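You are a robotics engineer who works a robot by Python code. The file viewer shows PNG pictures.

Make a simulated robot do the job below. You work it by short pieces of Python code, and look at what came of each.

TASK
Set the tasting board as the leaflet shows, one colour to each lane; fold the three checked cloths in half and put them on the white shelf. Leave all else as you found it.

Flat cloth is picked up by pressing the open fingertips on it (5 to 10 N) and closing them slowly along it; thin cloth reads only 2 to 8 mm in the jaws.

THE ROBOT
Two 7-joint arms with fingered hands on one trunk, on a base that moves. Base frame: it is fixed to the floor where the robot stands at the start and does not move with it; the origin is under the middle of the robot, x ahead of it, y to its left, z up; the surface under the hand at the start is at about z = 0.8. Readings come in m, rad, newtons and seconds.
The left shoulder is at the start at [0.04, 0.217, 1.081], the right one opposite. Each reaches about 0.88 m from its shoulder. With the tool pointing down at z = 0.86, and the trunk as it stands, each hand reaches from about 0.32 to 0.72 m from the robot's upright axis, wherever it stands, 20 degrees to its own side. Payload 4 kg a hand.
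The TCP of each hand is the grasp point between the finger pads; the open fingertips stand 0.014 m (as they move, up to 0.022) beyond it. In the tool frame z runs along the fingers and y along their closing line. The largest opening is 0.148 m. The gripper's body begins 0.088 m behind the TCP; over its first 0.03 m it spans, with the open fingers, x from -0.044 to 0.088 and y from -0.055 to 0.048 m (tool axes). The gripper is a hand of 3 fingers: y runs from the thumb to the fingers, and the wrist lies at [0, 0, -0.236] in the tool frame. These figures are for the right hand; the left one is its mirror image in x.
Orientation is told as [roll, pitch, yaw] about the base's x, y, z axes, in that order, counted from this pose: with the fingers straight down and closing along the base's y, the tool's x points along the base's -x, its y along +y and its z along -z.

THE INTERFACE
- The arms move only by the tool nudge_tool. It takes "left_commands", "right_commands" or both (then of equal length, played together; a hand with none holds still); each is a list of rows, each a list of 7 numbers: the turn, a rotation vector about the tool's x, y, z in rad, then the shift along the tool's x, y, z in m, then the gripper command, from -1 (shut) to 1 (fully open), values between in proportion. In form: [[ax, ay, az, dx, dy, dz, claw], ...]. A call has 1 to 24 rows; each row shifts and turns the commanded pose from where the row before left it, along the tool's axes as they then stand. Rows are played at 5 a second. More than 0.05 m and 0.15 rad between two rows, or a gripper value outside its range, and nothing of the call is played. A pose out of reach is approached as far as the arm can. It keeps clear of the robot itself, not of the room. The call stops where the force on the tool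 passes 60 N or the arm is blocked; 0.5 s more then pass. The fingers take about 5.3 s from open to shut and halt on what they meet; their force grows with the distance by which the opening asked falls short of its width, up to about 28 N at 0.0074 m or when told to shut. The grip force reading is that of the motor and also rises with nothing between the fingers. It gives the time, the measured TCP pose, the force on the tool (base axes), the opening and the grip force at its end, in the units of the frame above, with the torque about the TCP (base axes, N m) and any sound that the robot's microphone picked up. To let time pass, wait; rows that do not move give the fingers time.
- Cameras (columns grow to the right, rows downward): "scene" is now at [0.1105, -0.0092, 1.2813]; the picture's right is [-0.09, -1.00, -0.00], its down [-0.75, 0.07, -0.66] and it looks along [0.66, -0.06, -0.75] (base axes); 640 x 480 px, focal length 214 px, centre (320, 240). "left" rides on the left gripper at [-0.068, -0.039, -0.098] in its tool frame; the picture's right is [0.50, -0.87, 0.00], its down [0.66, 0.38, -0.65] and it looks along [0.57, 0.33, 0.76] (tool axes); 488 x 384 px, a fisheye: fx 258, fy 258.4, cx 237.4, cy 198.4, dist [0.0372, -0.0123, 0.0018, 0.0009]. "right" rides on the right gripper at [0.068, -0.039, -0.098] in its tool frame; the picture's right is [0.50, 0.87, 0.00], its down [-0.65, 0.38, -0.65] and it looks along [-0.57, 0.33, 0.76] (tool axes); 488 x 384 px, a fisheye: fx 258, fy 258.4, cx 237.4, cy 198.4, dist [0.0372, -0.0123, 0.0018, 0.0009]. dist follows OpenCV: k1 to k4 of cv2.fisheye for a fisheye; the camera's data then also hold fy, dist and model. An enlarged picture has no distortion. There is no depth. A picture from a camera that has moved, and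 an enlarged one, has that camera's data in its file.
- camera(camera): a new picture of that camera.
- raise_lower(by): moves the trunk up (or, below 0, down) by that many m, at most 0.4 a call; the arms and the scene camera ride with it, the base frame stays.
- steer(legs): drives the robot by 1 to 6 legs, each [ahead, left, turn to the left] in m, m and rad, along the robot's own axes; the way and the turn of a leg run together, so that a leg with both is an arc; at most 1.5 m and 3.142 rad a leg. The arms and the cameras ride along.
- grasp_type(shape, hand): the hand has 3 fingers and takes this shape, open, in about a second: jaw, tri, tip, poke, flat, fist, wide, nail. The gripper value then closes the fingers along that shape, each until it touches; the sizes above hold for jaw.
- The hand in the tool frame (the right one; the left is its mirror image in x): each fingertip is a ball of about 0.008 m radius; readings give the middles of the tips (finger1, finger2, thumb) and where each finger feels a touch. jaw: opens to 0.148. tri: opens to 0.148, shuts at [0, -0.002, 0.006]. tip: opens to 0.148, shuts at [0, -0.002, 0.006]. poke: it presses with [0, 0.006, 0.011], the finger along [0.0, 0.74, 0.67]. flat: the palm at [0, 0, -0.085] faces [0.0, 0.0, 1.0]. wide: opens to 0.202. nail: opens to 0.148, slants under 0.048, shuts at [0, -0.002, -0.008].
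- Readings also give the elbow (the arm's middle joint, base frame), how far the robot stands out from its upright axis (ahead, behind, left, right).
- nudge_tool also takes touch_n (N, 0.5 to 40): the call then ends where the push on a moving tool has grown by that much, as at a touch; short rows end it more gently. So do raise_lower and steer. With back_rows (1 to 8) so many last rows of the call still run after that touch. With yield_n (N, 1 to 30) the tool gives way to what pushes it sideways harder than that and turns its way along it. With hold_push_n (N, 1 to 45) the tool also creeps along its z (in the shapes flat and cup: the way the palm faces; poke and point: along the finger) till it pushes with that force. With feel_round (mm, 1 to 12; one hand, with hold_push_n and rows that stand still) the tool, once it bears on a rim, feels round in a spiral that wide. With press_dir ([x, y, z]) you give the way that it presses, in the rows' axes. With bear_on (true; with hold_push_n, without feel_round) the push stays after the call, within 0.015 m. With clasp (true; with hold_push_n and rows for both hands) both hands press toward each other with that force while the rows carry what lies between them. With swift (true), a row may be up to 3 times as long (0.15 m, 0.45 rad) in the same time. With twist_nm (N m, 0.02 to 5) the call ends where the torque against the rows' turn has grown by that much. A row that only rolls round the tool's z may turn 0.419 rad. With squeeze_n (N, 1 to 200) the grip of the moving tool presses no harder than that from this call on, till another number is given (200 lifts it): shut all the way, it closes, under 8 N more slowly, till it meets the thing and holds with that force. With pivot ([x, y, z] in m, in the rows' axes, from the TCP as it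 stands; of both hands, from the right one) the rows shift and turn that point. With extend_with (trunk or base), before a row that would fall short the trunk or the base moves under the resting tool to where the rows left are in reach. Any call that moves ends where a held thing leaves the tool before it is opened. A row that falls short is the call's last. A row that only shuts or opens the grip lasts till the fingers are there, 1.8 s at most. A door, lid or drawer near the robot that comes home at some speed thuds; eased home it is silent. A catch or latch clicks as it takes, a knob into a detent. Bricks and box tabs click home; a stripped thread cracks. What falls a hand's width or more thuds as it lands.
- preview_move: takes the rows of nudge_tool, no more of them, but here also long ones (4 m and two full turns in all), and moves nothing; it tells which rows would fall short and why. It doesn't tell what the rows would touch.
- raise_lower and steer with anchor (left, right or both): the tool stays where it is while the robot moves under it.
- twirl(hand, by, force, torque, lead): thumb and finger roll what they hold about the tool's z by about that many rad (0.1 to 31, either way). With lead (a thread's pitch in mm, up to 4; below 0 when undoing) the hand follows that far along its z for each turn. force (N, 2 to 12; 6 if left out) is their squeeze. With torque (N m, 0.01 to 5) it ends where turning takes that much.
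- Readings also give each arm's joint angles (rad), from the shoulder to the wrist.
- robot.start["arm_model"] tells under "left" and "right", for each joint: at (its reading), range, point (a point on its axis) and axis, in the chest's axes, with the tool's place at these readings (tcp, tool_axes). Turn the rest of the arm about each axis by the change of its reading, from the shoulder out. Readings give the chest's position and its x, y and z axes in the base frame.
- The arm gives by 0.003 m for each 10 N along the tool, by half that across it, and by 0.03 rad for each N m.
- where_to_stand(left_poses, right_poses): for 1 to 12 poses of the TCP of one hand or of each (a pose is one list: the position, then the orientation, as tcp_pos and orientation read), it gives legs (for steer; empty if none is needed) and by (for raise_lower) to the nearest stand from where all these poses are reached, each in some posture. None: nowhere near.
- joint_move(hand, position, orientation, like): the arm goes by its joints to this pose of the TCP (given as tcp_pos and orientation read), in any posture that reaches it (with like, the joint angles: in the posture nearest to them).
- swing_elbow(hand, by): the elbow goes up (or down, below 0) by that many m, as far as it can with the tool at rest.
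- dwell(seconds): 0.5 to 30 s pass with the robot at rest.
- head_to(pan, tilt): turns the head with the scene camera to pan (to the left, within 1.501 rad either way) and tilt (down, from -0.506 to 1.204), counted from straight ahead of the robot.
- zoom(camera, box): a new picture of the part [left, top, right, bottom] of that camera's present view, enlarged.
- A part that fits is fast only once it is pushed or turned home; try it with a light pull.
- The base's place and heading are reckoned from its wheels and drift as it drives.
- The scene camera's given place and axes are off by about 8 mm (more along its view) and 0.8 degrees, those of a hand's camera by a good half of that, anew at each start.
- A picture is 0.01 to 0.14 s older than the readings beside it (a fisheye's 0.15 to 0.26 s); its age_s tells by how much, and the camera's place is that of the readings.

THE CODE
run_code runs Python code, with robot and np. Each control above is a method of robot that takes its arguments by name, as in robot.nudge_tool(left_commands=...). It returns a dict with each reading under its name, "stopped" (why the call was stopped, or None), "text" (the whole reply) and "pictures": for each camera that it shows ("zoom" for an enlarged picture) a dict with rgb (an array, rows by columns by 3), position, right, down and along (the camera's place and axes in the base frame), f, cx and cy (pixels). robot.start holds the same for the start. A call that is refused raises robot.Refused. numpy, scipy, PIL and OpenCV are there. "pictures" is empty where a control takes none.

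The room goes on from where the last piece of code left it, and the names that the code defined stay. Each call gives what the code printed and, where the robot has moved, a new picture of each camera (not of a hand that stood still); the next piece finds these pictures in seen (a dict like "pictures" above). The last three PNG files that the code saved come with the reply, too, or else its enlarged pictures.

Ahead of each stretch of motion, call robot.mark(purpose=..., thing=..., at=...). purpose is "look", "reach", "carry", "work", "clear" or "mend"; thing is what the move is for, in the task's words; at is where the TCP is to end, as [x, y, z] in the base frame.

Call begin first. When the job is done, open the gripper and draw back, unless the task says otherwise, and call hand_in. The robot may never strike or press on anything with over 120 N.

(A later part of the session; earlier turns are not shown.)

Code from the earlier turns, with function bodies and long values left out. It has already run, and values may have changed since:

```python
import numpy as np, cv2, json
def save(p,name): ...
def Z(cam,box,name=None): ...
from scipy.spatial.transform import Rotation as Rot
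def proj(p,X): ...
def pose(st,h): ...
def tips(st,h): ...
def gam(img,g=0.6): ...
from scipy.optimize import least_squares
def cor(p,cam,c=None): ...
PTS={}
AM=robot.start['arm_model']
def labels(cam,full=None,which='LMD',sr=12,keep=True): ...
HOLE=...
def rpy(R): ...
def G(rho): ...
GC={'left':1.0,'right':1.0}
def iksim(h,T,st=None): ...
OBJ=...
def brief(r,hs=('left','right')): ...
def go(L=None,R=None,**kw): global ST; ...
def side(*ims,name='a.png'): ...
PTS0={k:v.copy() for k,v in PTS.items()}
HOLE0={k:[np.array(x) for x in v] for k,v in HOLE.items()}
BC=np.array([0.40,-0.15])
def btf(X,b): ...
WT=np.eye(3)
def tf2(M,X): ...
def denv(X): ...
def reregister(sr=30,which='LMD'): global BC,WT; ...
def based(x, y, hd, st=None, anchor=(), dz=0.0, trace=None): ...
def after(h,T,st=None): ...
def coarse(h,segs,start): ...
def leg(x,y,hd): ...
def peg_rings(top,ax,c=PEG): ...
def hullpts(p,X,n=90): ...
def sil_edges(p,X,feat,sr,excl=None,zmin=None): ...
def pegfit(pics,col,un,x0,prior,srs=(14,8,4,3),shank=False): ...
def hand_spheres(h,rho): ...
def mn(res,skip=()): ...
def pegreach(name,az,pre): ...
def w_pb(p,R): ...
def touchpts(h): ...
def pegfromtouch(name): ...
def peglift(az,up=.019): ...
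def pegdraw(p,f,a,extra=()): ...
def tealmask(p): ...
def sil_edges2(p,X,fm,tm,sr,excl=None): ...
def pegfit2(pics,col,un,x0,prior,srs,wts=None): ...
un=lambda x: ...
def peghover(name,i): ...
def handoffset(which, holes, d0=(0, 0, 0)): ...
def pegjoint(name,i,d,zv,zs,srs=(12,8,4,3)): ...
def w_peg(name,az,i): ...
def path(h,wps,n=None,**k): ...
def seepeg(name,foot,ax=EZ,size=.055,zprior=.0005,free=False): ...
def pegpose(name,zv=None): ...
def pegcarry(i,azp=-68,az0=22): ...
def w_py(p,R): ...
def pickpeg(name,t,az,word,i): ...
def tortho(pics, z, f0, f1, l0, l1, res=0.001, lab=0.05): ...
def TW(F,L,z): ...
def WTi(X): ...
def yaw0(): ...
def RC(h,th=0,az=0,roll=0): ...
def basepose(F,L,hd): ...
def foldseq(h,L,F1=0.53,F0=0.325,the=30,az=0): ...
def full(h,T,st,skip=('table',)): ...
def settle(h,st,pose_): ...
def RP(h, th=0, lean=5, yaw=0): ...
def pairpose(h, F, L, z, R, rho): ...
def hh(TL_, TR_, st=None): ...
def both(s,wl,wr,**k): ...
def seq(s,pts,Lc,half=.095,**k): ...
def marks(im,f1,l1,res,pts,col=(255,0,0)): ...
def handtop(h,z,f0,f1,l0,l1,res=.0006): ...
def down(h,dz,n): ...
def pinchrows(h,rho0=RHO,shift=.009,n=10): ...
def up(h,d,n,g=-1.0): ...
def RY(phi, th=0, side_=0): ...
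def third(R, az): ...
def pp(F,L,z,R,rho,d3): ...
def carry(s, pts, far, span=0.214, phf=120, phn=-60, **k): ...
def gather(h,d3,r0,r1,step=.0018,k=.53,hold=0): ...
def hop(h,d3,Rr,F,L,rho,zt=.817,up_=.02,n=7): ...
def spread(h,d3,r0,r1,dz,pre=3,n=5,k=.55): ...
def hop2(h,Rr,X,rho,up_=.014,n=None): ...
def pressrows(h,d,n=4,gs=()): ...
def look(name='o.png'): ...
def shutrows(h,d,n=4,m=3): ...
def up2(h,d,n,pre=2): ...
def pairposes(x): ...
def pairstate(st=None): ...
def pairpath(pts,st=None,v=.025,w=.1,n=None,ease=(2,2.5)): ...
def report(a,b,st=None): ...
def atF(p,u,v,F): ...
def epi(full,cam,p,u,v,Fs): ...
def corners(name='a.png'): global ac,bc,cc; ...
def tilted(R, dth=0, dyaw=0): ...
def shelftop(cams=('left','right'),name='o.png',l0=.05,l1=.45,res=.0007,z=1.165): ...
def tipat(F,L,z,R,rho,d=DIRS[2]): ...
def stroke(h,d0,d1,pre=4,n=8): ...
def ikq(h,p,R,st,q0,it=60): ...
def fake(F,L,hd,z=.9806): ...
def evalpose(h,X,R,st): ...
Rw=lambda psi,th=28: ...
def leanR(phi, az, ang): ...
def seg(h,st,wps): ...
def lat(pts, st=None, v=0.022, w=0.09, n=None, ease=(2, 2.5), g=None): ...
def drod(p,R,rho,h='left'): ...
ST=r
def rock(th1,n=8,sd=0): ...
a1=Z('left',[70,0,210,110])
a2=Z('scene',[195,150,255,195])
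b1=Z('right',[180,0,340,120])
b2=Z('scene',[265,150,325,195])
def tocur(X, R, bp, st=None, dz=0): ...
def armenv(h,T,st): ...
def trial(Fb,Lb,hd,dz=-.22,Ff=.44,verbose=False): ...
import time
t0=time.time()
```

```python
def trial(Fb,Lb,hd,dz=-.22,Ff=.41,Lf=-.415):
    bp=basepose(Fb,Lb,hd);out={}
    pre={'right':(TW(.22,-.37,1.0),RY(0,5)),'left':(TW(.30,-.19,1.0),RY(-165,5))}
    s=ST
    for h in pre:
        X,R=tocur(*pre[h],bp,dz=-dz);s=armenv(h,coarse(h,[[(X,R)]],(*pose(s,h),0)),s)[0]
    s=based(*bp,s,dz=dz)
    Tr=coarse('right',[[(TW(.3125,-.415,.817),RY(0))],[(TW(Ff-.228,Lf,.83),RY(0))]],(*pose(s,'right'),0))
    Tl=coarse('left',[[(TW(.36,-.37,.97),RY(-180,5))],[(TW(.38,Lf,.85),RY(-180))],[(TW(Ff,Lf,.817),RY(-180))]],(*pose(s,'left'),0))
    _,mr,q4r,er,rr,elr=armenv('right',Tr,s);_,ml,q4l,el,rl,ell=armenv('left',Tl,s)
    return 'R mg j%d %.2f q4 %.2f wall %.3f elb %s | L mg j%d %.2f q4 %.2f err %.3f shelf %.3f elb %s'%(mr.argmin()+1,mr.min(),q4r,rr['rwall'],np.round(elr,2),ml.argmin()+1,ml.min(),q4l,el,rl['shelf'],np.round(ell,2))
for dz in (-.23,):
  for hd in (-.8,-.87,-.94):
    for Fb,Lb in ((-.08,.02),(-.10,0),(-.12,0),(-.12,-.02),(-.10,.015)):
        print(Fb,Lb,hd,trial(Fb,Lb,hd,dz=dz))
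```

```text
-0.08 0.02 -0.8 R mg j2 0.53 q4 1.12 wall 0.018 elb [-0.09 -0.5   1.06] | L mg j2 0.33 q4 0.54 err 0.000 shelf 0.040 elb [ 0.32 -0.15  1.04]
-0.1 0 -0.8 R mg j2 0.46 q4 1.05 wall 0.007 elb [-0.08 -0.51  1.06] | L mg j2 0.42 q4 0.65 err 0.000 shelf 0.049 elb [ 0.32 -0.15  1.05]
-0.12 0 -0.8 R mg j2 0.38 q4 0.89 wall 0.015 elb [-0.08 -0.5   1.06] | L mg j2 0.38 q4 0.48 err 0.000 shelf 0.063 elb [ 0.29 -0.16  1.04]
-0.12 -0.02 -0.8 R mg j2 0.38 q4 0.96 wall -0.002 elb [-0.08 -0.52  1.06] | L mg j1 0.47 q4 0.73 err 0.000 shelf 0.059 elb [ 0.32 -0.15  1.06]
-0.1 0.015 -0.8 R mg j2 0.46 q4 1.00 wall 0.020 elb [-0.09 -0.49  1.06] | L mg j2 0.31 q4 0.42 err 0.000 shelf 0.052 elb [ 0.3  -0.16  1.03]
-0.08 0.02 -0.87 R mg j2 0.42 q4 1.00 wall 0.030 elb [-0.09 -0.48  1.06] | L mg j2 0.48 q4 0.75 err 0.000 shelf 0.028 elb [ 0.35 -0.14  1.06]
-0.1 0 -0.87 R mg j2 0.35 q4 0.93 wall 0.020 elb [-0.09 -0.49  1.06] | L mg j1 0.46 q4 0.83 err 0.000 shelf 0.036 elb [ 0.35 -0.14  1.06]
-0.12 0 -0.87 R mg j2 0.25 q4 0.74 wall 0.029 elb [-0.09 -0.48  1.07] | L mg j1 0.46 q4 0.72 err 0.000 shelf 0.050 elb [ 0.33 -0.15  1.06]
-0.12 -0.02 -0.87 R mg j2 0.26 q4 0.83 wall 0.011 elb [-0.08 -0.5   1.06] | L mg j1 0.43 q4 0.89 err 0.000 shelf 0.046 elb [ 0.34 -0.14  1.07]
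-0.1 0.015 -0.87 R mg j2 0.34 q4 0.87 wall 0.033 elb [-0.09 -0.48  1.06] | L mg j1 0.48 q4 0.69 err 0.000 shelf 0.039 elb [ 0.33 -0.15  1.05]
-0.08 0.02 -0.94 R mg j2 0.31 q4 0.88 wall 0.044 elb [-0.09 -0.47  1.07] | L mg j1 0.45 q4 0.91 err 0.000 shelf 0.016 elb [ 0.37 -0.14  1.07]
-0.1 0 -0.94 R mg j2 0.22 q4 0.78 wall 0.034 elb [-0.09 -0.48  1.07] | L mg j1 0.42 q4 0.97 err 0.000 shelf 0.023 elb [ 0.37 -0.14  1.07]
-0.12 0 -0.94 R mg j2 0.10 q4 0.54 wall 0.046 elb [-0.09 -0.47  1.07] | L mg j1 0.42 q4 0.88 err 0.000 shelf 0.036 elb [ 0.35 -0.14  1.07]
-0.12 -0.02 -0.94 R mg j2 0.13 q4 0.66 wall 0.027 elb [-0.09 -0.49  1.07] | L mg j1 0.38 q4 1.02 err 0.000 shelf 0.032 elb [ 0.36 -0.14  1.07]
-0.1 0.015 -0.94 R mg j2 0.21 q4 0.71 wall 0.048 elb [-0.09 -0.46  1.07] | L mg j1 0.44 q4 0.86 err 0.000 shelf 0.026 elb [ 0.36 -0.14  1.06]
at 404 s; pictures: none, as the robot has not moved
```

```python
bp=basepose(-.095,.015,-.87)
pre={'right':(TW(.22,-.37,1.0),RY(0,5)),'left':(TW(.30,-.19,1.0),RY(-165,5))}
Xr,Rr=tocur(*pre['right'],bp,dz=.23);Xl,Rl=tocur(*pre['left'],bp,dz=.23);print(WTi(Xr),WTi(Xl))
a=path('left',[(Xl,Rl,G(.037))],v=.025,w=.09);b=path('right',[(Xr,Rr,G(.037))],v=.025,w=.09);n=max(len(a),len(b))-1
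a=path('left',[(Xl,Rl,G(.037))],n=n);b=path('right',[(Xr,Rr,G(.037))],n=n)
report(a,b)
s1=after('right',b,after('left',a));tr=[];s2=based(*bp,s1,trace=tr);s3=based(*bp,s2,dz=-.23,trace=tr)
for s in tr[1::2]:
    T=lambda h:[(*pose(s,h),G(.037))]*2
    print('  ',full('left',T('left'),s)[25:],'|',full('right',T('right'),s)[25:])
print(leg(*bp))
```

```text
[0.4046 0.2688 1.23  ] [0.2687 0.4114 1.23  ]
9 rows; L j1 0.48 q4 1.61-1.81 err 0.000 [(0.062, 'lwall', 'fore'), (0.0979, 'shelf', 'f0'), (0.2624, 'wall', 'cam')] 
   R j2 0.47 q4 1.25-1.31 err 0.000 [(0.0601, 'shelf', 'f1'), (0.0628, 'leaflet', 'elbow'), (0.1719, 'wall', 'cam')] 
   hands (0.057, 'cam', 'palm', 8) max step [0.02, 0.052, 0.011, 0.077]
   0.000 [(0.0981, 'lwall', 'elbow'), (0.1099, 'shelf', 'f0'), (0.1893, 'leaflet', 'cam')] | 0.000 [(0.0367, 'leaflet', 'f0'), (0.06, 'shelf', 'f2'), (0.1676, 'wall', 'cam')]
   0.000 [(0.0789, 'leaflet', 'cam'), (0.0913, 'shelf', 'f0'), (0.174, 'lwall', 'elbow')] | 0.000 [(-0.0058, 'leaflet', 'cam'), (0.0726, 'shelf', 'f2'), (0.2047, 'wall', 'cam')]
   0.000 [(0.0704, 'leaflet', 'f0'), (0.1012, 'shelf', 'f0'), (0.2784, 'wall', 'elbow')] | 0.000 [(0.0784, 'leaflet', 'cam'), (0.1247, 'shelf', 'f2'), (0.1479, 'rwall', 'elbow')]
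   0.000 [(0.0529, 'leaflet', 'elbow'), (0.1453, 'shelf', 'f0'), (0.2471, 'wall', 'elbow')] | 0.000 [(0.0932, 'rwall', 'elbow'), (0.1927, 'leaflet', 'f2'), (0.2111, 'shelf', 'f2')]
   0.000 [(0.0529, 'leaflet', 'elbow'), (0.1254, 'shelf', 'f0'), (0.2471, 'wall', 'elbow')] | 0.000 [(0.0932, 'rwall', 'elbow'), (0.1881, 'shelf', 'f2'), (0.1927, 'leaflet', 'f2')]
   0.000 [(0.0529, 'leaflet', 'elbow'), (0.1155, 'shelf', 'f0'), (0.2171, 'db', 'f0')] | 0.000 [(0.0932, 'rwall', 'elbow'), (0.18, 'shelf', 'f2'), (0.1927, 'leaflet', 'f2')]
   0.000 [(0.0529, 'leaflet', 'elbow'), (0.0721, 'shelf', 'elbow'), (0.173, 'db', 'f0')] | 0.000 [(0.0932, 'rwall', 'elbow'), (0.1841, 'shelf', 'f2'), (0.2002, 'leaflet', 'f2')]
   0.000 [(0.036, 'shelf', 'elbow'), (0.0529, 'leaflet', 'elbow'), (0.1355, 'db', 'f0')] | 0.000 [(0.0932, 'rwall', 'elbow'), (0.193, 'shelf', 'cam'), (0.2102, 'pb', 'f2')]
[0.00815707693119794, -0.11848527406102052, -1.1793069872370503]
at 404 s; pictures: none, as the robot has not moved
```

```python
pre={'right':(TW(.17,-.305,1.0),RY(0,0)),'left':(TW(.285,-.13,1.0),RY(-160,3))}
Xr,Rr=tocur(*pre['right'],bp,dz=.23);Xl,Rl=tocur(*pre['left'],bp,dz=.23);print(WTi(Xr),WTi(Xl))
a=path('left',[(Xl,Rl,G(.037))],v=.025,w=.09);b=path('right',[(Xr,Rr,G(.037))],v=.025,w=.09);n=max(len(a),len(b))-1
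a=path('left',[(Xl,Rl,G(.037))],n=n);b=path('right',[(Xr,Rr,G(.037))],n=n)
report(a,b)
s1=after('right',b,after('left',a));tr=[];s2=based(*bp,s1,trace=tr);s3=based(*bp,s2,dz=-.23,trace=tr)
for s in tr[:8]+tr[11::2]:
    T=lambda h:[(*pose(s,h),G(.037))]*2
    print('  ',full('left',T('left'),s)[25:],'|',full('right',T('right'),s)[25:])
Tr=path('right',[(TW(.29,-.405,.90),RY(0)),(TW(.3125,-.415,.817),RY(0))],start=(*pose(s3,'right'),G(.037)))
Tl=[(*pose(s3,'left'),G(.037))]*len(Tr);report(Tl,Tr,s3)
s4=after('right',Tr,s3)
Tl=path('left',[(TW(.36,-.33,.99),RY(-175,5)),(TW(.385,-.41,.90),RY(-180)),(TW(.41,-.415,.835),RY(-180))],start=(*pose(s4,'left'),G(.037)))
Tr=path('right',[(TW(.182,-.415,.83),RY(0))],start=(*pose(s4,'right'),-1),n=len(Tl)-1);report(Tl,Tr,s4)
```

```text
[0.3254 0.2474 1.23  ] [0.2075 0.4204 1.23  ]
10 rows; L j1 0.41 q4 1.61-1.99 err 0.000 [(0.062, 'lwall', 'fore'), (0.0979, 'shelf', 'f0'), (0.2624, 'wall', 'cam')] 
   R j2 0.47 q4 1.25-1.55 err 0.000 [(0.0602, 'shelf', 'f1'), (0.069, 'leaflet', 'elbow'), (0.1719, 'wall', 'cam')] 
   hands (0.071, 'cam', 'f2', 8) max step [0.023, 0.043, 0.02, 0.069]
   0.000 [(0.1251, 'lwall', 'elbow'), (0.1848, 'shelf', 'f0'), (0.3151, 'leaflet', 'cam')] | 0.000 [(0.0982, 'leaflet', 'elbow'), (0.1203, 'shelf', 'f0'), (0.2443, 'wall', 'cam')]
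   0.000 [(0.0969, 'lwall', 'elbow'), (0.1559, 'shelf', 'f0'), (0.243, 'leaflet', 'cam')] | 0.000 [(0.0703, 'leaflet', 'cam'), (0.1176, 'shelf', 'f2'), (0.2436, 'wall', 'cam')]
   0.000 [(0.0895, 'lwall', 'elbow'), (0.1356, 'shelf', 'f0'), (0.1769, 'leaflet', 'cam')] | 0.000 [(0.0432, 'leaflet', 'cam'), (0.122, 'shelf', 'f2'), (0.2538, 'wall', 'cam')]
   0.000 [(0.1237, 'shelf', 'f0'), (0.1265, 'lwall', 'elbow'), (0.1282, 'leaflet', 'cam')] | 0.000 [(0.0641, 'leaflet', 'cam'), (0.1333, 'shelf', 'f2'), (0.2324, 'rwall', 'elbow')]
   0.000 [(0.1092, 'leaflet', 'f0'), (0.1196, 'shelf', 'f0'), (0.1903, 'lwall', 'elbow')] | 0.000 [(0.0953, 'leaflet', 'cam'), (0.1521, 'shelf', 'f2'), (0.185, 'rwall', 'elbow')]
   0.000 [(0.0987, 'leaflet', 'f0'), (0.1234, 'shelf', 'f0'), (0.2632, 'lwall', 'elbow')] | 0.000 [(0.1361, 'leaflet', 'cam'), (0.146, 'rwall', 'elbow'), (0.1759, 'shelf', 'f2')]
   0.000 [(0.1138, 'leaflet', 'f0'), (0.1352, 'shelf', 'f0'), (0.2546, 'wall', 'elbow')] | 0.000 [(0.1158, 'rwall', 'elbow'), (0.1859, 'leaflet', 'cam'), (0.2085, 'shelf', 'f2')]
   0.000 [(0.0768, 'leaflet', 'fore'), (0.1556, 'shelf', 'f0'), (0.236, 'wall', 'elbow')] | 0.000 [(0.0949, 'rwall', 'elbow'), (0.2389, 'leaflet', 'f2'), (0.25, 'shelf', 'f2')]
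   0.000 [(0.0768, 'leaflet', 'fore'), (0.1069, 'shelf', 'elbow'), (0.2249, 'dr', 'f0')] | 0.000 [(0.0949, 'rwall', 'elbow'), (0.2261, 'shelf', 'f2'), (0.2389, 'leaflet', 'f2')]
   0.000 [(0.059, 'shelf', 'elbow'), (0.0768, 'leaflet', 'fore'), (0.1827, 'dr', 'f0')] | 0.000 [(0.0949, 'rwall', 'elbow'), (0.2302, 'shelf', 'f2'), (0.2435, 'leaflet', 'cam')]
   0.000 [(0.0225, 'shelf', 'elbow'), (0.0768, 'leaflet', 'fore'), (0.142, 'pr', 'f0')] | 0.000 [(0.0949, 'rwall', 'elbow'), (0.2172, 'pb', 'f2'), (0.2201, 'board', 'f2')]
12 rows; L j1 0.41 q4 1.99-1.99 err 0.000 [(0.0225, 'shelf', 'elbow'), (0.0768, 'leaflet', 'fore'), (0.142, 'pr', 'f0')] 
   R j2 0.36 q4 0.91-1.55 err 0.000 [(0.075, 'rwall', 'cam'), (0.1052, 'board', 'f1'), (0.1127, 'shelf', 'wrist')] 
   hands (0.071, 'cam', 'f2', 0) max step [0.0, 0.0, 0.032, 0.0]
16 rows; L j1 0.41 q4 0.69-1.99 err 0.000 [(0.0225, 'shelf', 'elbow'), (0.0432, 'leaflet', 'elbow'), (0.0748, 'rwall', 'cam')] 
   R j2 0.36 q4 0.91-1.60 err 0.000 [(0.0309, 'rwall', 'elbow'), (0.1052, 'board', 'f1'), (0.1228, 'shelf', 'wrist')] 
   hands (0.003, 'cam', 'wrist', 7) max step [0.034, 0.036, 0.01, 0.0]
at 404 s; pictures: none, as the robot has not moved
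```

```python
pre={'right':(TW(.165,-.315,1.0),RY(0,0)),'left':(TW(.30,-.18,1.0),RY(-160,3))}
Xr,Rr=tocur(*pre['right'],bp,dz=.23);Xl,Rl=tocur(*pre['left'],bp,dz=.23);print(WTi(Xr),WTi(Xl))
a=path('left',[(Xl,Rl,G(.037))],v=.025,w=.09);b=path('right',[(Xr,Rr,G(.037))],v=.025,w=.09);n=max(len(a),len(b))-1
a=path('left',[(Xl,Rl,G(.037))],n=n);b=path('right',[(Xr,Rr,G(.037))],n=n)
report(a,b)
s1=after('right',b,after('left',a));tr=[];s2=based(*bp,s1,trace=tr);s3=based(*bp,s2,dz=-.23,trace=tr)
for s in tr[:8]+tr[11::2]:
    T=lambda h:[(*pose(s,h),G(.037))]*2
    print('  ',full('left',T('left'),s)[25:],'|',full('right',T('right'),s)[25:])
Tr=path('right',[(TW(.27,-.405,.90),RY(0)),(TW(.3125,-.415,.817),RY(0))],start=(*pose(s3,'right'),G(.037)))
Tl=[(*pose(s3,'left'),G(.037))]*len(Tr);report(Tl,Tr,s3)
s4=after('right',Tr,s3)
Tl=path('left',[(TW(.365,-.27,1.0),RY(-170,5)),(TW(.385,-.37,.95),RY(-180,4)),(TW(.395,-.41,.88),RY(-180)),(TW(.41,-.415,.835),RY(-180))],start=(*pose(s4,'left'),G(.037)))
Tr=path('right',[(TW(.182,-.415,.83),RY(0))],start=(*pose(s4,'right'),-1),n=len(Tl)-4);Tr+=[Tr[-1]]*3;report(Tl,Tr,s4)
```

```text
[0.3328 0.2389 1.23  ] [0.2595 0.4152 1.23  ]
9 rows; L j1 0.48 q4 1.61-1.83 err 0.000 [(0.062, 'lwall', 'fore'), (0.0979, 'shelf', 'f0'), (0.2624, 'wall', 'cam')] 
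   R j2 0.47 q4 1.25-1.56 err 0.000 [(0.0602, 'shelf', 'f1'), (0.0677, 'leaflet', 'elbow'), (0.1719, 'wall', 'cam')] 
   hands (0.056, 'cam', 'f2', 9) max step [0.021, 0.049, 0.022, 0.079]
   0.000 [(0.1175, 'lwall', 'elbow'), (0.1398, 'shelf', 'f0'), (0.2811, 'leaflet', 'cam')] | 0.000 [(0.0982, 'leaflet', 'elbow'), (0.1155, 'shelf', 'f0'), (0.2383, 'wall', 'cam')]
   0.000 [(0.0929, 'lwall', 'elbow'), (0.1155, 'shelf', 'f0'), (0.2014, 'leaflet', 'cam')] | 0.000 [(0.0594, 'leaflet', 'cam'), (0.1136, 'shelf', 'f2'), (0.239, 'wall', 'cam')]
   0.000 [(0.1005, 'shelf', 'f0'), (0.1104, 'lwall', 'elbow'), (0.1273, 'leaflet', 'cam')] | 0.000 [(0.0402, 'leaflet', 'cam'), (0.1194, 'shelf', 'f2'), (0.2507, 'wall', 'cam')]
   0.000 [(0.0781, 'leaflet', 'cam'), (0.0937, 'shelf', 'f0'), (0.1623, 'lwall', 'elbow')] | 0.000 [(0.0627, 'leaflet', 'cam'), (0.1322, 'shelf', 'f2'), (0.2247, 'rwall', 'elbow')]
   0.000 [(0.0615, 'leaflet', 'f0'), (0.0939, 'shelf', 'f0'), (0.2306, 'lwall', 'elbow')] | 0.000 [(0.0955, 'leaflet', 'cam'), (0.1523, 'shelf', 'f2'), (0.1779, 'rwall', 'elbow')]
   0.000 [(0.0698, 'leaflet', 'f0'), (0.1013, 'shelf', 'f0'), (0.2758, 'wall', 'elbow')] | 0.000 [(0.138, 'leaflet', 'cam'), (0.1396, 'rwall', 'elbow'), (0.1774, 'shelf', 'f2')]
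   0.000 [(0.0917, 'leaflet', 'f0'), (0.1171, 'shelf', 'f0'), (0.2537, 'wall', 'elbow')] | 0.000 [(0.1104, 'rwall', 'elbow'), (0.1894, 'leaflet', 'cam'), (0.2116, 'shelf', 'f2')]
   0.000 [(0.0535, 'leaflet', 'elbow'), (0.1425, 'shelf', 'f0'), (0.2413, 'wall', 'elbow')] | 0.000 [(0.0905, 'rwall', 'elbow'), (0.2439, 'leaflet', 'f2'), (0.2545, 'shelf', 'f2')]
   0.000 [(0.0535, 'leaflet', 'elbow'), (0.1108, 'shelf', 'f0'), (0.2164, 'db', 'f0')] | 0.000 [(0.0905, 'rwall', 'elbow'), (0.2311, 'shelf', 'f2'), (0.2439, 'leaflet', 'f2')]
   0.000 [(0.0535, 'leaflet', 'elbow'), (0.0649, 'shelf', 'elbow'), (0.1723, 'db', 'f0')] | 0.000 [(0.0905, 'rwall', 'elbow'), (0.2351, 'shelf', 'f2'), (0.2485, 'leaflet', 'cam')]
   0.000 [(0.0288, 'shelf', 'elbow'), (0.0535, 'leaflet', 'elbow'), (0.1324, 'db', 'f0')] | 0.000 [(0.0905, 'rwall', 'elbow'), (0.2235, 'pb', 'f2'), (0.2251, 'board', 'f2')]
12 rows; L j1 0.48 q4 1.83-1.83 err 0.000 [(0.0288, 'shelf', 'elbow'), (0.0535, 'leaflet', 'elbow'), (0.1324, 'db', 'f0')] 
   R j2 0.36 q4 0.91-1.56 err 0.000 [(0.0748, 'rwall', 'cam'), (0.1052, 'board', 'f1'), (0.1209, 'shelf', 'wrist')] 
   hands (0.056, 'cam', 'f2', 0) max step [0.0, 0.0, 0.029, 0.0]
14 rows; L j3 0.47 q4 0.69-1.83 err 0.000 [(0.0204, 'shelf', 'wrist'), (0.0404, 'leaflet', 'wrist'), (0.0749, 'rwall', 'cam')] 
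   R j2 0.36 q4 0.91-1.60 err 0.000 [(0.0308, 'rwall', 'elbow'), (0.1052, 'board', 'f1'), (0.1228, 'shelf', 'wrist')] 
   hands (0.033, 'cam', 'wrist', 5) max step [0.032, 0.048, 0.015, 0.0]
at 404 s; pictures: none, as the robot has not moved
```

```python
robot.mark(purpose='reach',thing='dark checked cloth',at=[round(float(x),3) for x in TW(.3125,-.415,.817)])
r=go(L=a,R=b);assert not r['stopped']
r=robot.steer(legs=[leg(*bp)]);ST=r;brief(r);print(r['robot x, y, heading'],bp)
for h in ('left','right'): print(h,WTi(pose(ST,h)[0]),WTi(np.array(ST[h+'_elbow'])))
```

```text
left err mm [-0.3 -0.   0.3] rot [ 0.002  0.001 -0.001]
right err mm [0.4 0.2 0.4] rot [ 0.001  0.005 -0.007]
t 406.4 stopped None
  left [0.3042, 0.3808, 1.2303] [0.051, -0.017, -0.157] F [0.4, 0.1, -0.1] w 0.0569 gf 0.0 elb [0.104, 0.572, 1.439] q [2.482, 0.604, -1.932, 1.829, -1.527, 1.983, -1.48]
  right [0.3578, 0.1976, 1.2304] [0.002, -0.005, 2.63] F [0.0, -0.1, -0.3] w 0.0554 gf 0.1 elb [0.327, -0.075, 1.402] q [2.176, 0.246, -1.534, 1.552, -1.74, 2.178, -0.257]
  > left joints allow a turn about the tool's z of: [1.396, -4.712]
  > right joints allow a turn about the tool's z of: [3.491, -2.618]
  > stops so far: 1
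t 409.7 stopped None
  left [0.2678, -0.2212, 1.2305] [0.052, -0.016, -1.365] F [0.2, 0.0, -0.1] w 0.0569 gf 0.0 elb [0.376, 0.035, 1.439] q [2.482, 0.604, -1.932, 1.829, -1.527, 1.983, -1.48]
  right [0.1155, -0.3363, 1.2304] [0.002, -0.007, 1.422] F [-0.3, 0.1, -0.6] w 0.0554 gf 0.0 elb [-0.148, -0.404, 1.402] q [2.176, 0.248, -1.532, 1.552, -1.74, 2.178, -0.257]
  > stops so far: 1
[-0.0897, 0.0264, -1.01] (np.float64(-0.09295447297274381), np.float64(0.023258183553579392), np.float64(-0.9833069872370502))
left [ 0.2911 -0.1871  1.2305] [0.3696 0.0797 1.439 ]
right [ 0.1528 -0.3187  1.2304] [-0.1014 -0.4157  1.402 ]
at 410 s; pictures: scene, right, left
```

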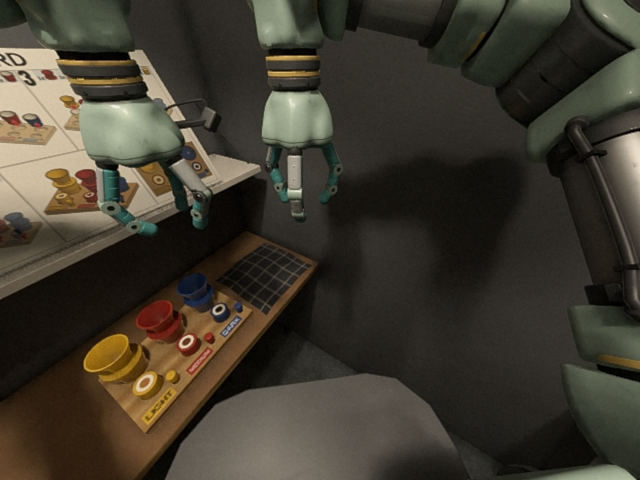

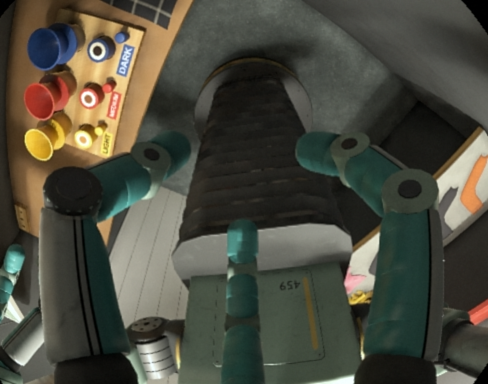

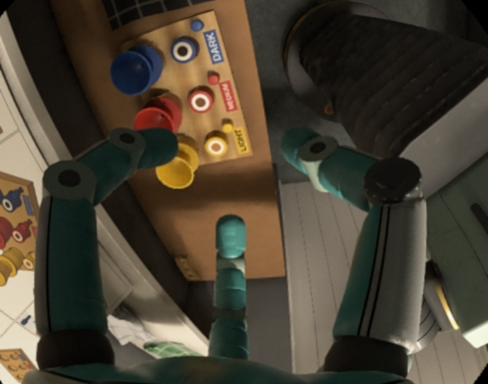

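```python
WT_old=WT.copy()
res=reregister()
for h in ('left','right'): print(h,WTi(pose(ST,h)[0]),WTi(np.array(ST[h+'_elbow'])))
x,y,hd=ST['robot x, y, heading'];print('base',WTi(np.array([x,y,0])),hd-yaw0())
c=Z('scene',[170,210,330,350]);save(gam(c['rgb']),'b.png')
save(tortho([cor(c,'scene')],.8015,.26,.70,-.62,-.15,res=.0007),'a.png')
```

```text
drift mm/mrad [-4.8  3.1 59. ] 10 pts rms 10.42
drift mm/mrad [-2.3  0.5 17.4] 5 pts rms 2.85
left [ 0.2923 -0.1808  1.2305] [0.391  0.0792 1.439 ]
right [ 0.1444 -0.3014  1.2304] [-0.1164 -0.3788  1.402 ]
base [-0.0741  0.0535  0.    ] -0.9730709420264649
at 410 s; pictures: b.png, a.png
```

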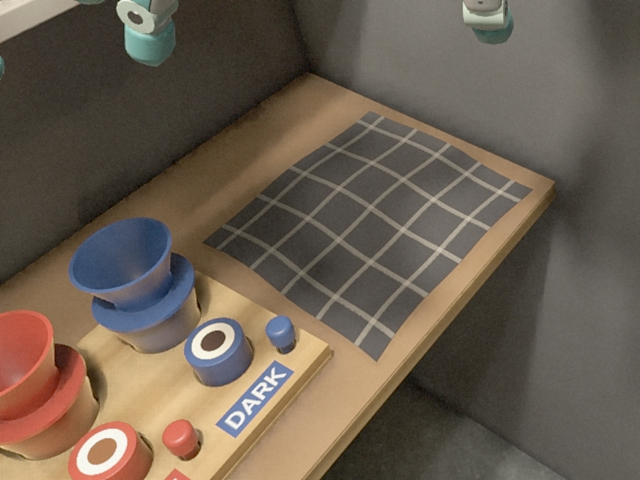

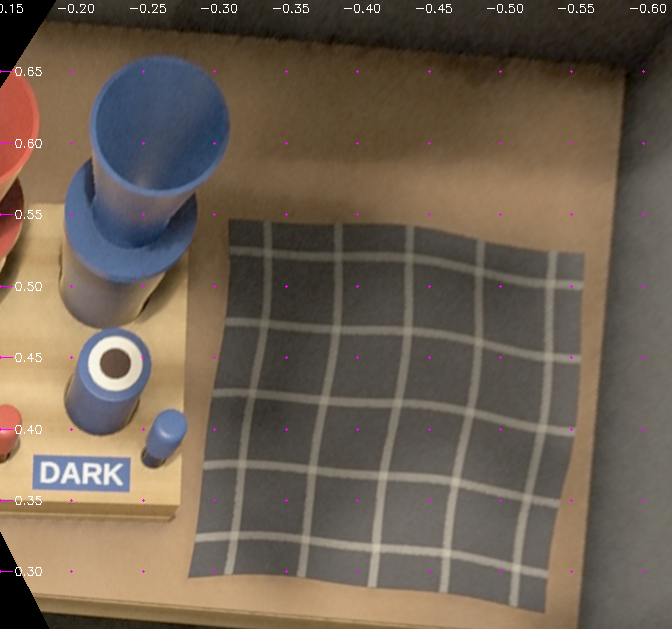

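```python
def applyM(M):
    global WT,BC
    WT=M@WT
    for D in (OBJ,PTS,PTS0):
        for k in D: D[k]=tf2(M,D[k])
    for D in (HOLE,HOLE0):
        for k in D: D[k]=[tf2(M,x) for x in D[k]]
    BC=tf2(M,BC)
applyM(WT_old@np.linalg.inv(WT));print(np.abs(WT-WT_old).max())
c=cor(Z('scene',[60,200,340,410]),'scene')
save(tortho([c],.8005,.26,.72,-.62,.15,res=.0007),'a.png')
pl=cor(robot.camera(camera='left')['pictures']['left'],'left');pr=cor(robot.camera(camera='right')['pictures']['right'],'right')
save(np.vstack([tortho([p],.8005,.26,.72,-.45,.65,res=.001) for p in (pl,pr)]),'b.png')
print(list(PTS))
```

```text
1.1102230246251565e-16
['bDBL', 'bDBR', 'bDTL', 'bDTR', 'bFL', 'bFR', 'bLBL', 'bLBR', 'bLTL', 'bLTR', 'bMBL', 'bMBR', 'bMTL', 'bMTR', 'bc0', 'bc1', 'bc2', 'bp0', 'bp1', 'bp2', 'bt0', 'bt1', 'bt2', 's0', 's1', 's10', 's11', 's12', 's13', 's14', 's15', 's16', 's17', 's18', 's19', 's2', 's20', 's21', 's22', 's23', 's24', 's25', 's26', 's27', 's28', 's29', 's3', 's30', 's31', 's32', 's33', 's34', 's35', 's36', 's37', 's38', 's39', 's4', 's40', 's41', 's42', 's43', 's44', 's45', 's46', 's47', 's48', 's49', 's5', 's6', 's7', 's8', 's9', 'u0', 'u1', 'u10', 'u11', 'u12', 'u13', 'u14', 'u15', 'u16', 'u17', 'u18', 'u19', 'u2', 'u20', 'u21', 'u22', 'u23', 'u24', 'u25', 'u26', 'u27', 'u28', 'u29', 'u3', 'u4', 'u5', 'u6', 'u7', 'u8', 'u9', 'v0', 'v1', 'v10', 'v11', 'v12', 'v13', 'v14', 'v15', 'v16', 'v17', 'v18', 'v19', 'v2', 'v20', 'v21', 'v22', 'v23', 'v24', 'v25', 'v26', 'v27', 'v3', 'v4', 'v5', 'v6', 'v7', 'v8', 'v9']
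at 410 s; pictures: a.png, b.png
```

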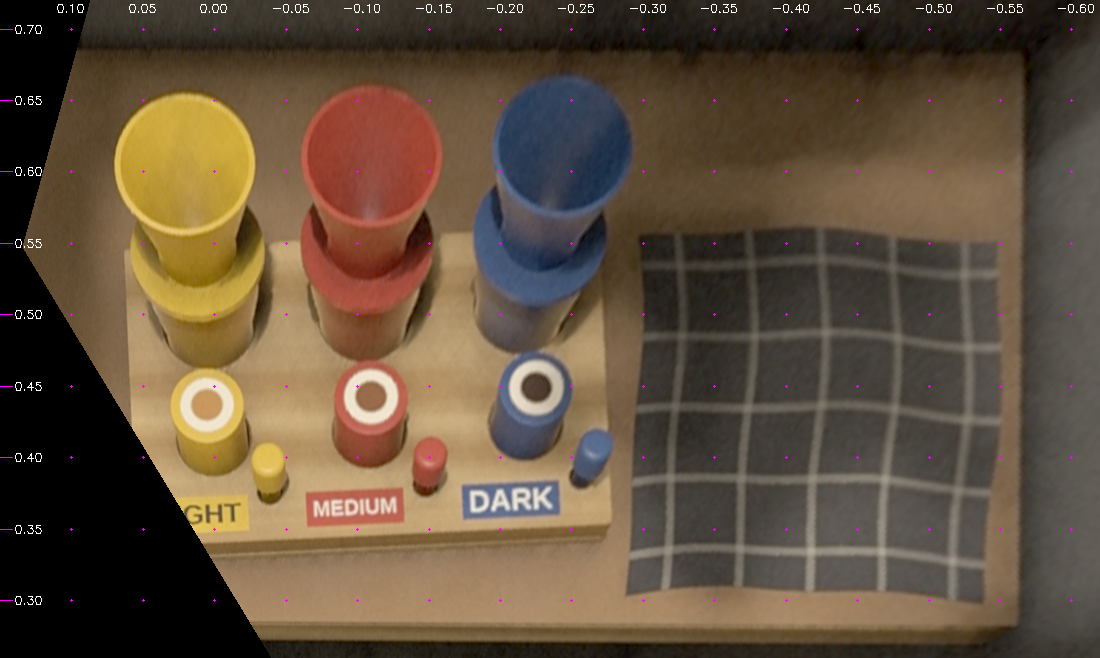

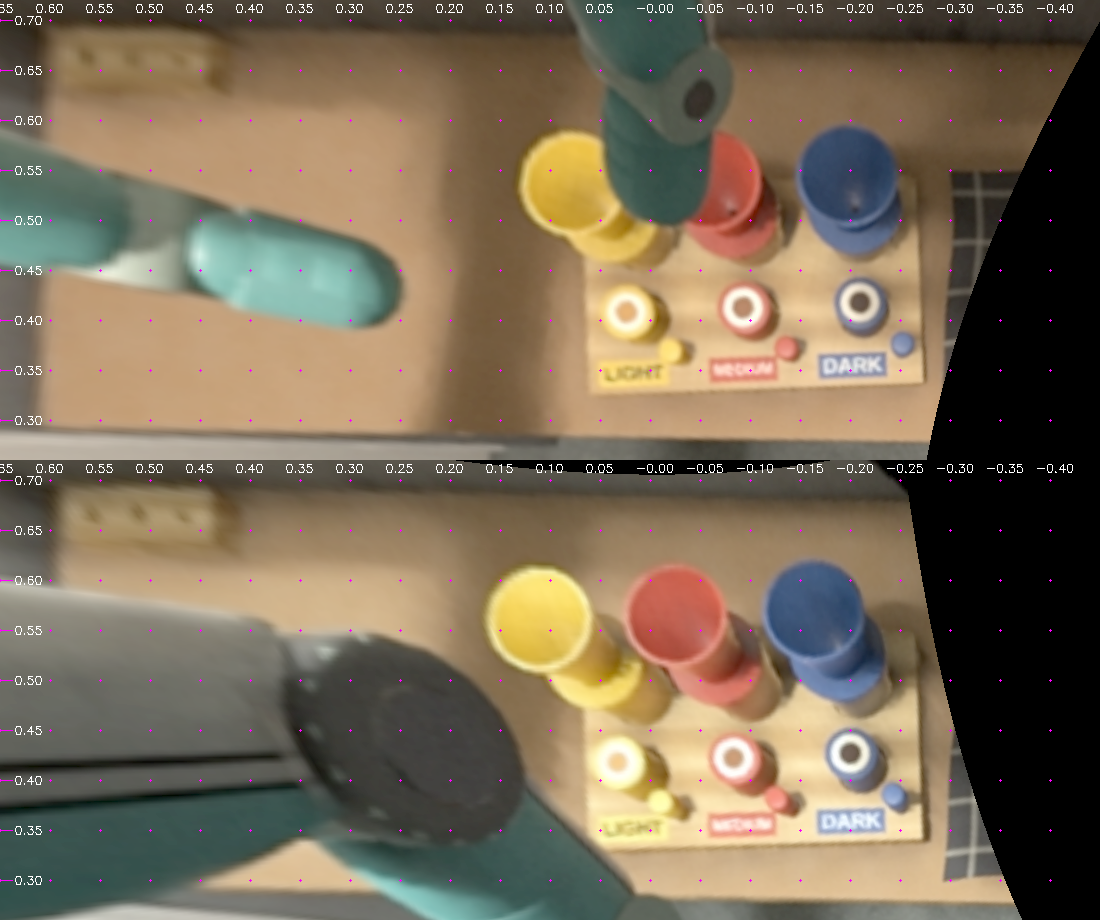

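```python
O=[]
for cam in ('left','right','scene'):
    try:
        for z,o in labels(cam,keep=False,sr=14): O+=[(cor(z,cam),k,uv,cam) for k,uv in o.items()]
    except Exception as e: print(cam,e)
for cams in (('left',),('right',),('scene',),('left','right','scene')):
    Oo=[o for o in O if o[3] in cams]
    if len(Oo)<3: continue
    s=least_squares(lambda b:np.concatenate([proj(p,btf(PTS[k],b))-uv for p,k,uv,_ in Oo]),np.zeros(3),x_scale=.001,loss='soft_l1')
    print(cams,len(Oo),np.round(s.x*1000,1),np.round(np.std(s.fun),2))
```

```text
left L {'TL': (-0.8, -6.5), 'TR': (0.2, -7.9), 'BR': (1.3, -8.1), 'BL': (-0.3, -6.0)}
left M {'TL': (1.4, -7.9), 'TR': (3.0, -9.0), 'BR': (3.3, -9.1), 'BL': (1.8, -7.7)}
left D {'TL': (2.8, -8.7), 'TR': (4.6, -10.1), 'BR': (4.8, -9.9), 'BL': (3.1, -8.4)}
right L {'TL': (0.8, -11.5), 'BL': (1.2, -10.6)}
right M {}
right D {}
scene L {'TL': (4.5, -8.5), 'TR': (3.0, -6.9), 'BR': (2.8, -6.6), 'BL': (3.9, -8.2)}
scene M {'TL': (2.6, -5.5), 'TR': (1.5, -4.2), 'BR': (1.4, -4.3), 'BL': (2.3, -5.7)}
scene D {'TL': (1.5, -4.0), 'TR': (1.1, -2.9), 'BR': (0.6, -3.2), 'BL': (1.1, -4.3)}
('left',) 12 [ -2.4  -3.9 -10.3] 0.38
('scene',) 12 [ 1.1 -2.3 -0.6] 0.47
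('left', 'right', 'scene') 26 [-1.8 -3.7 -9.5] 2.6
at 410 s; pictures: 1018_zoom.png, 1019_zoom.png, 1020_zoom.png
```

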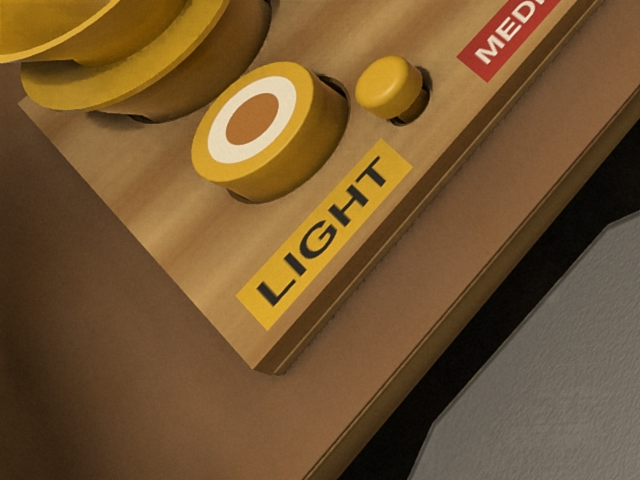

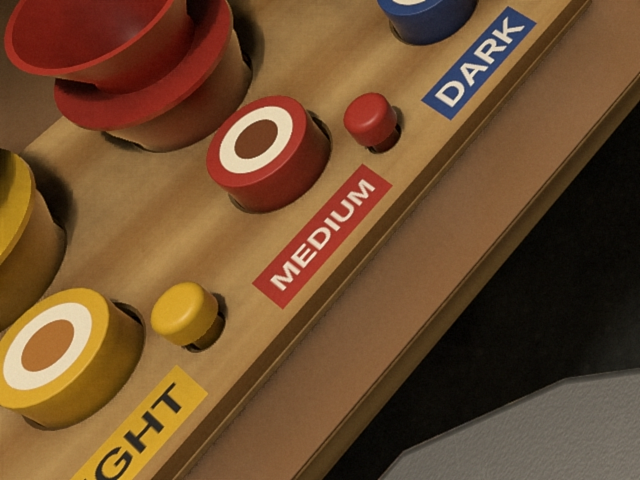

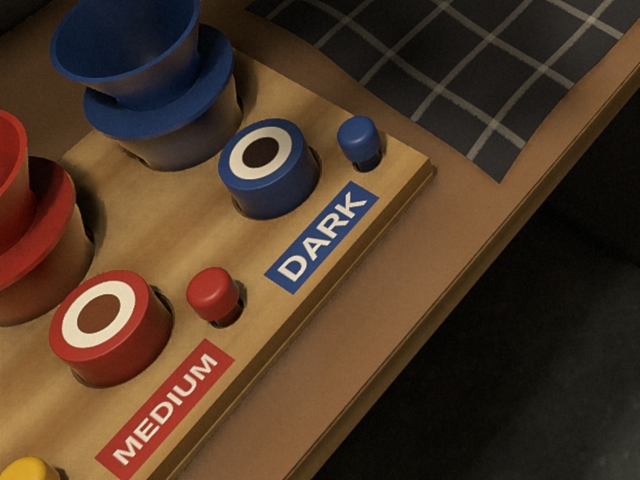

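```python
b_=s.x;c_,sn=np.cos(b_[2]),np.sin(b_[2]);M=np.eye(3);M[:2,:2]=[[c_,-sn],[sn,c_]];M[:2,2]=BC+b_[:2]-M[:2,:2]@BC;applyM(M)
for h in ('left','right'): print(h,WTi(pose(ST,h)[0]),WTi(np.array(ST[h+'_elbow'])))
x,y,hd=ST['robot x, y, heading'];print('base',WTi(np.array([x,y,0])),hd-yaw0())
tr=[];s3=based(x,y,hd,ST,dz=-.23,trace=tr)
for s in tr[3::2]:
    T=lambda h:[(*pose(s,h),G(.037))]*2
    print('  ',full('left',T('left'),s)[25:],'|',full('right',T('right'),s)[25:])
Tr=path('right',[(TW(.27,-.405,.90),RY(0)),(TW(.3145,-.415,.817),RY(0))],start=(*pose(s3,'right'),G(.037)))
Tl=[(*pose(s3,'left'),G(.037))]*len(Tr);report(Tl,Tr,s3)
s4=after('right',Tr,s3)
Tl=path('left',[(TW(.355,-.27,1.0),RY(-170,7)),(TW(.38,-.37,.95),RY(-180,6)),(TW(.395,-.41,.88),RY(-180,2)),(TW(.41,-.42,.835),RY(-180))],start=(*pose(s4,'left'),G(.037)))
Tr=path('right',[(TW(.182,-.415,.83),RY(0))],start=(*pose(s4,'right'),-1),n=len(Tl)-4);Tr+=[Tr[-1]]*3;report(Tl,Tr,s4)
```

```text
left [ 0.2932 -0.1844  1.2305] [0.3692 0.0831 1.439 ]
right [ 0.1562 -0.3173  1.2304] [-0.097  -0.4168  1.402 ]
base [-0.0919  0.0175  0.    ] -0.8871623362654133
   0.000 [(0.0514, 'leaflet', 'elbow'), (0.1128, 'shelf', 'elbow'), (0.2207, 'db', 'f0')] | 0.000 [(0.092, 'rwall', 'elbow'), (0.2399, 'shelf', 'f2'), (0.2526, 'leaflet', 'f2')]
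   0.000 [(0.0514, 'leaflet', 'elbow'), (0.0658, 'shelf', 'elbow'), (0.1775, 'db', 'f0')] | 0.000 [(0.092, 'rwall', 'elbow'), (0.2437, 'shelf', 'f2'), (0.2592, 'leaflet', 'cam')]
   0.000 [(0.0303, 'shelf', 'elbow'), (0.0514, 'leaflet', 'elbow'), (0.1387, 'db', 'f0')] | 0.000 [(0.092, 'rwall', 'elbow'), (0.2311, 'pb', 'f2'), (0.2318, 'board', 'f2')]
12 rows; L j1 0.49 q4 1.82-1.82 err 0.000 [(0.0303, 'shelf', 'elbow'), (0.0514, 'leaflet', 'elbow'), (0.1387, 'db', 'f0')] 
   R j2 0.31 q4 0.81-1.55 err 0.000 [(0.0749, 'rwall', 'cam'), (0.1043, 'board', 'f1'), (0.1194, 'shelf', 'wrist')] 
   hands (0.055, 'cam', 'f2', 1) max step [0.0, 0.0, 0.03, 0.004]
14 rows; L j2 0.48 q4 0.62-1.82 err 0.000 [(0.0286, 'shelf', 'wrist'), (0.0439, 'leaflet', 'elbow'), (0.07, 'rwall', 'cam')] 
   R j2 0.31 q4 0.81-1.56 err 0.000 [(0.0378, 'rwall', 'elbow'), (0.1043, 'board', 'f1'), (0.1211, 'shelf', 'wrist')] 
   hands (0.02, 'cam', 'wrist', 6) max step [0.032, 0.047, 0.015, 0.0]
at 410 s; pictures: none, as the robot has not moved
```

```python
robot.mark(purpose='reach',thing='dark checked cloth',at=[round(float(x),3) for x in TW(.3145,-.415,.817)])
r=robot.raise_lower(by=-.22);ST=r;brief(r);assert not r['stopped']
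b=path('right',[(TW(.275,-.405,.90),RY(0)),(TW(.314,-.415,.836),RY(0))],v=.028)
report([(*pose(ST,'left'),GC['left'])]*len(b),b)
r=go(R=b)
print(np.round(WTi(tips(ST,'right')),4))
save(handtop('right',.8015,.26,.50,-.58,-.26,res=.0004),'a.png')
```

```text
t 413.0 stopped None
  left [0.2695, -0.2198, 1.0118] [0.051, -0.017, -1.365] F [0.3, 0.0, 0.4] w 0.0569 gf 0.0 elb [0.376, 0.0351, 1.2211] q [2.484, 0.6, -1.934, 1.824, -1.525, 1.984, -1.485]
  right [0.1172, -0.3352, 1.0123] [0.003, -0.005, 1.424] F [0.0, 0.1, 0.2] w 0.0554 gf 0.1 elb [-0.148, -0.403, 1.183] q [2.176, 0.246, -1.534, 1.546, -1.744, 2.185, -0.265]
  > stops so far: 1
12 rows; L j1 0.48 q4 1.82-1.82 err 0.000 [(0.0347, 'shelf', 'elbow'), (0.0519, 'leaflet', 'elbow'), (0.1443, 'db', 'f0')] 
   R j2 0.31 q4 0.81-1.54 err 0.000 [(0.075, 'rwall', 'cam'), (0.1103, 'board', 'f1'), (0.1124, 'shelf', 'wrist')] 
   hands (0.055, 'cam', 'f2', 1) max step [0.0, 0.0, 0.028, 0.004]
right err mm [ 0.6  0.2 -0.7] rot [ 0.001 -0.004  0.002]
t 416.0 stopped None
  right [0.2608, -0.4524, 0.8353] [-0.004, -0.002, 1.45] F [-0.5, -0.3, -0.3] w 0.0554 gf 0.1 elb [-0.015, -0.385, 1.06] q [1.822, -0.089, -1.768, 0.813, -1.864, 1.925, -0.632]
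  > right joints allow a turn about the tool's z of: [3.84, -2.269]
  > stops so far: 1
[[ 0.2971 -0.4458  0.829 ]
 [ 0.2963 -0.3837  0.8294]
 [ 0.351  -0.4148  0.8297]]
at 416 s; pictures: scene, right, left, a.png
```

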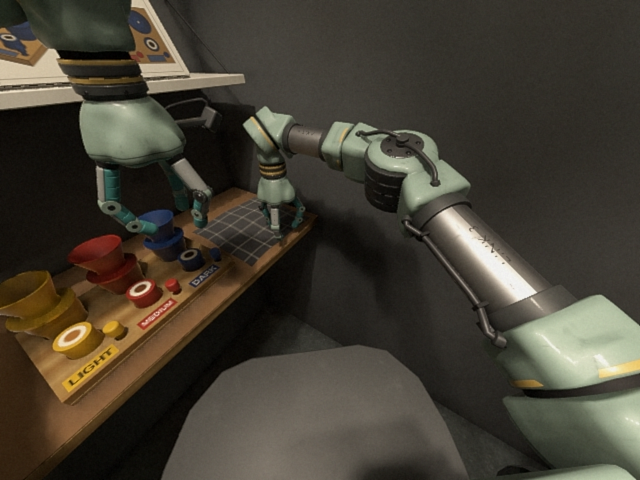

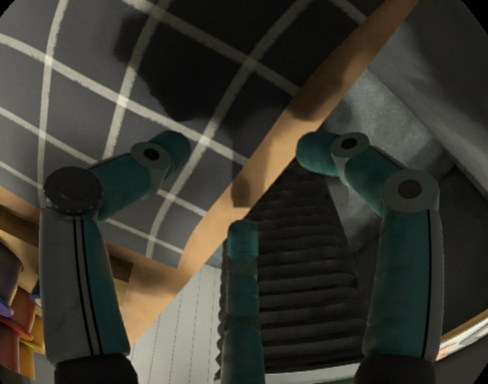

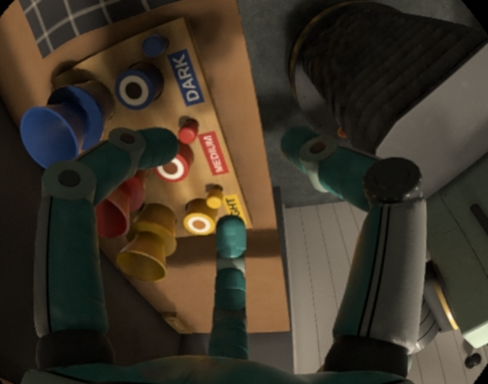

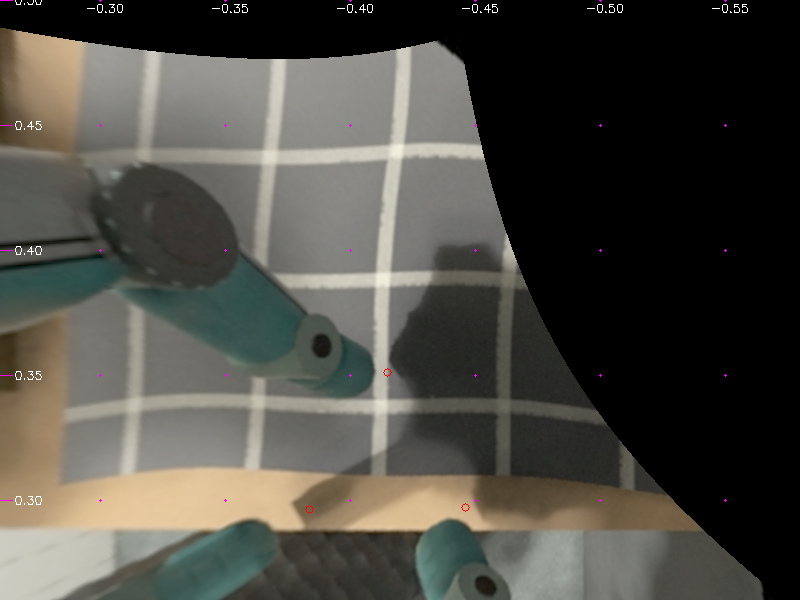

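```python
b=path('right',[(TW(.317,-.400,.826),RY(0),G(.037)),(TW(.318,-.398,.8185),RY(0),G(.037))],v=.008)
print(full('right',b,ST))
r=go(R=b)
r=go(R=pressrows('right',(0,0,-.002),n=4),hold_push_n=6)
print(np.round(WTi(tips(ST,'right')),4))
save(handtop('right',.8015,.27,.41,-.48,-.32,res=.0003),'a.png')
```

```text
j2 0.31 q4 0.81-0.86 err 0.000 [(0.0752, 'rwall', 'cam'), (0.0891, 'board', 'f1'), (0.1068, 'pb', 'f1')]
right err mm [ 0.3  0.2 -0.2] rot [-0.002  0.005  0.001]
t 417.7 stopped None
  right [0.2665, -0.436, 0.8183] [0.005, 0.003, 1.449] F [-0.3, 0.2, 0.1] w 0.0554 gf 0.2 elb [-0.011, -0.384, 1.052] q [1.798, -0.101, -1.763, 0.862, -1.874, 1.895, -0.559]
  > right joints allow a turn about the tool's z of: [3.665, -2.443]
  > stops so far: 1
right err mm [ 0.9 -0.1 -0.3] rot [-0.001 -0.005  0.001]
t 419.1 stopped None
  right [0.2674, -0.4361, 0.816] [0.0, 0.003, 1.45] F [0.2, 0.3, 6.1] w 0.0576 gf 0.2 elb [-0.011, -0.384, 1.05] q [1.792, -0.099, -1.761, 0.864, -1.874, 1.885, -0.553]
  > left_mean force: [0.35, -0.12, 0.36]
  > right_mean force: [0.07, 0.14, 6.61]
  > right_touch: [[0.0323, 0.0178, 0.0151], [-0.0323, 0.0169, 0.015], -]
  > right joints allow a turn about the tool's z of: [3.665, -2.443]
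  > stops so far: 1
[[ 0.302  -0.4297  0.8099]
 [ 0.2992 -0.3653  0.81  ]
 [ 0.3552 -0.3972  0.81  ]]
at 419 s; pictures: scene, right, a.png
```

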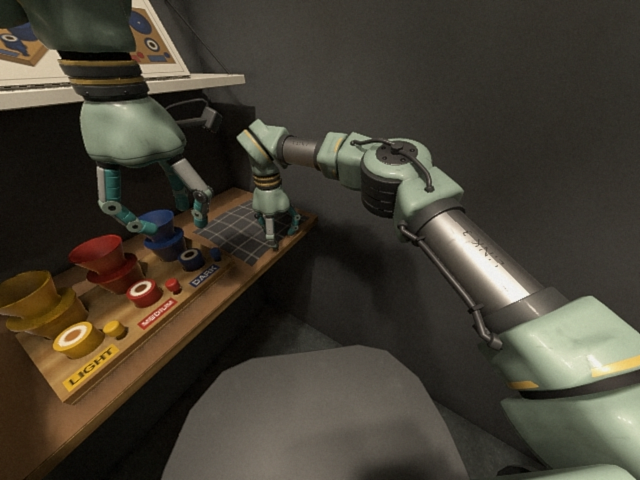

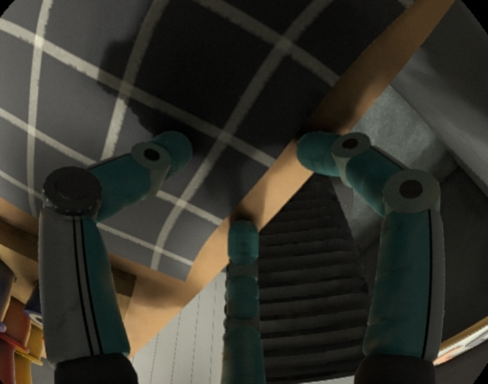

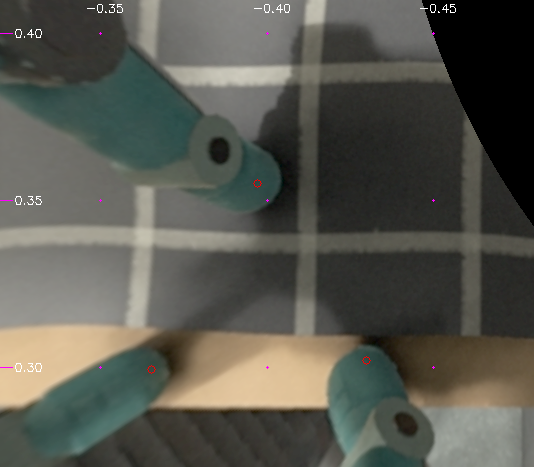

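```python
robot.mark(purpose='work',thing='dark checked cloth',at=[round(float(x),3) for x in TW(.327,-.398,.817)])
r=go(R=shutrows('right',(.009,0,0),n=6,m=10),hold_push_n=6,squeeze_n=7)
print(np.round(WTi(tips(ST,'right')),4))
c=Z('scene',[225,190,325,265]); save(gam(c['rgb']),'b.png')
save(gam(Z('right',[140,70,340,270])['rgb']),'a.png')
```

```text
right err mm [-0.7  0.5 -1.2] rot [ 0.002  0.005 -0.   ]
t 422.9 stopped None
  right [0.2756, -0.4367, 0.8148] [0.005, 0.002, 1.45] F [-0.2, -0.4, 0.4] w 0.0259 gf 7.3 elb [0.0, -0.374, 1.047] q [1.787, -0.141, -1.773, 0.785, -1.869, 1.899, -0.597]
  > left_mean force: [0.15, 0.13, 0.18]
  > right_mean force: [-2.39, -1.7, 5.18]
  > right joints allow a turn about the tool's z of: [3.665, -2.269]
  > stops so far: 1
[[ 0.3326 -0.3908  0.8146]
 [ 0.319  -0.3839  0.8128]
 [ 0.3526 -0.3968  0.8108]]
at 424 s; pictures: scene, right, b.png, a.png
```

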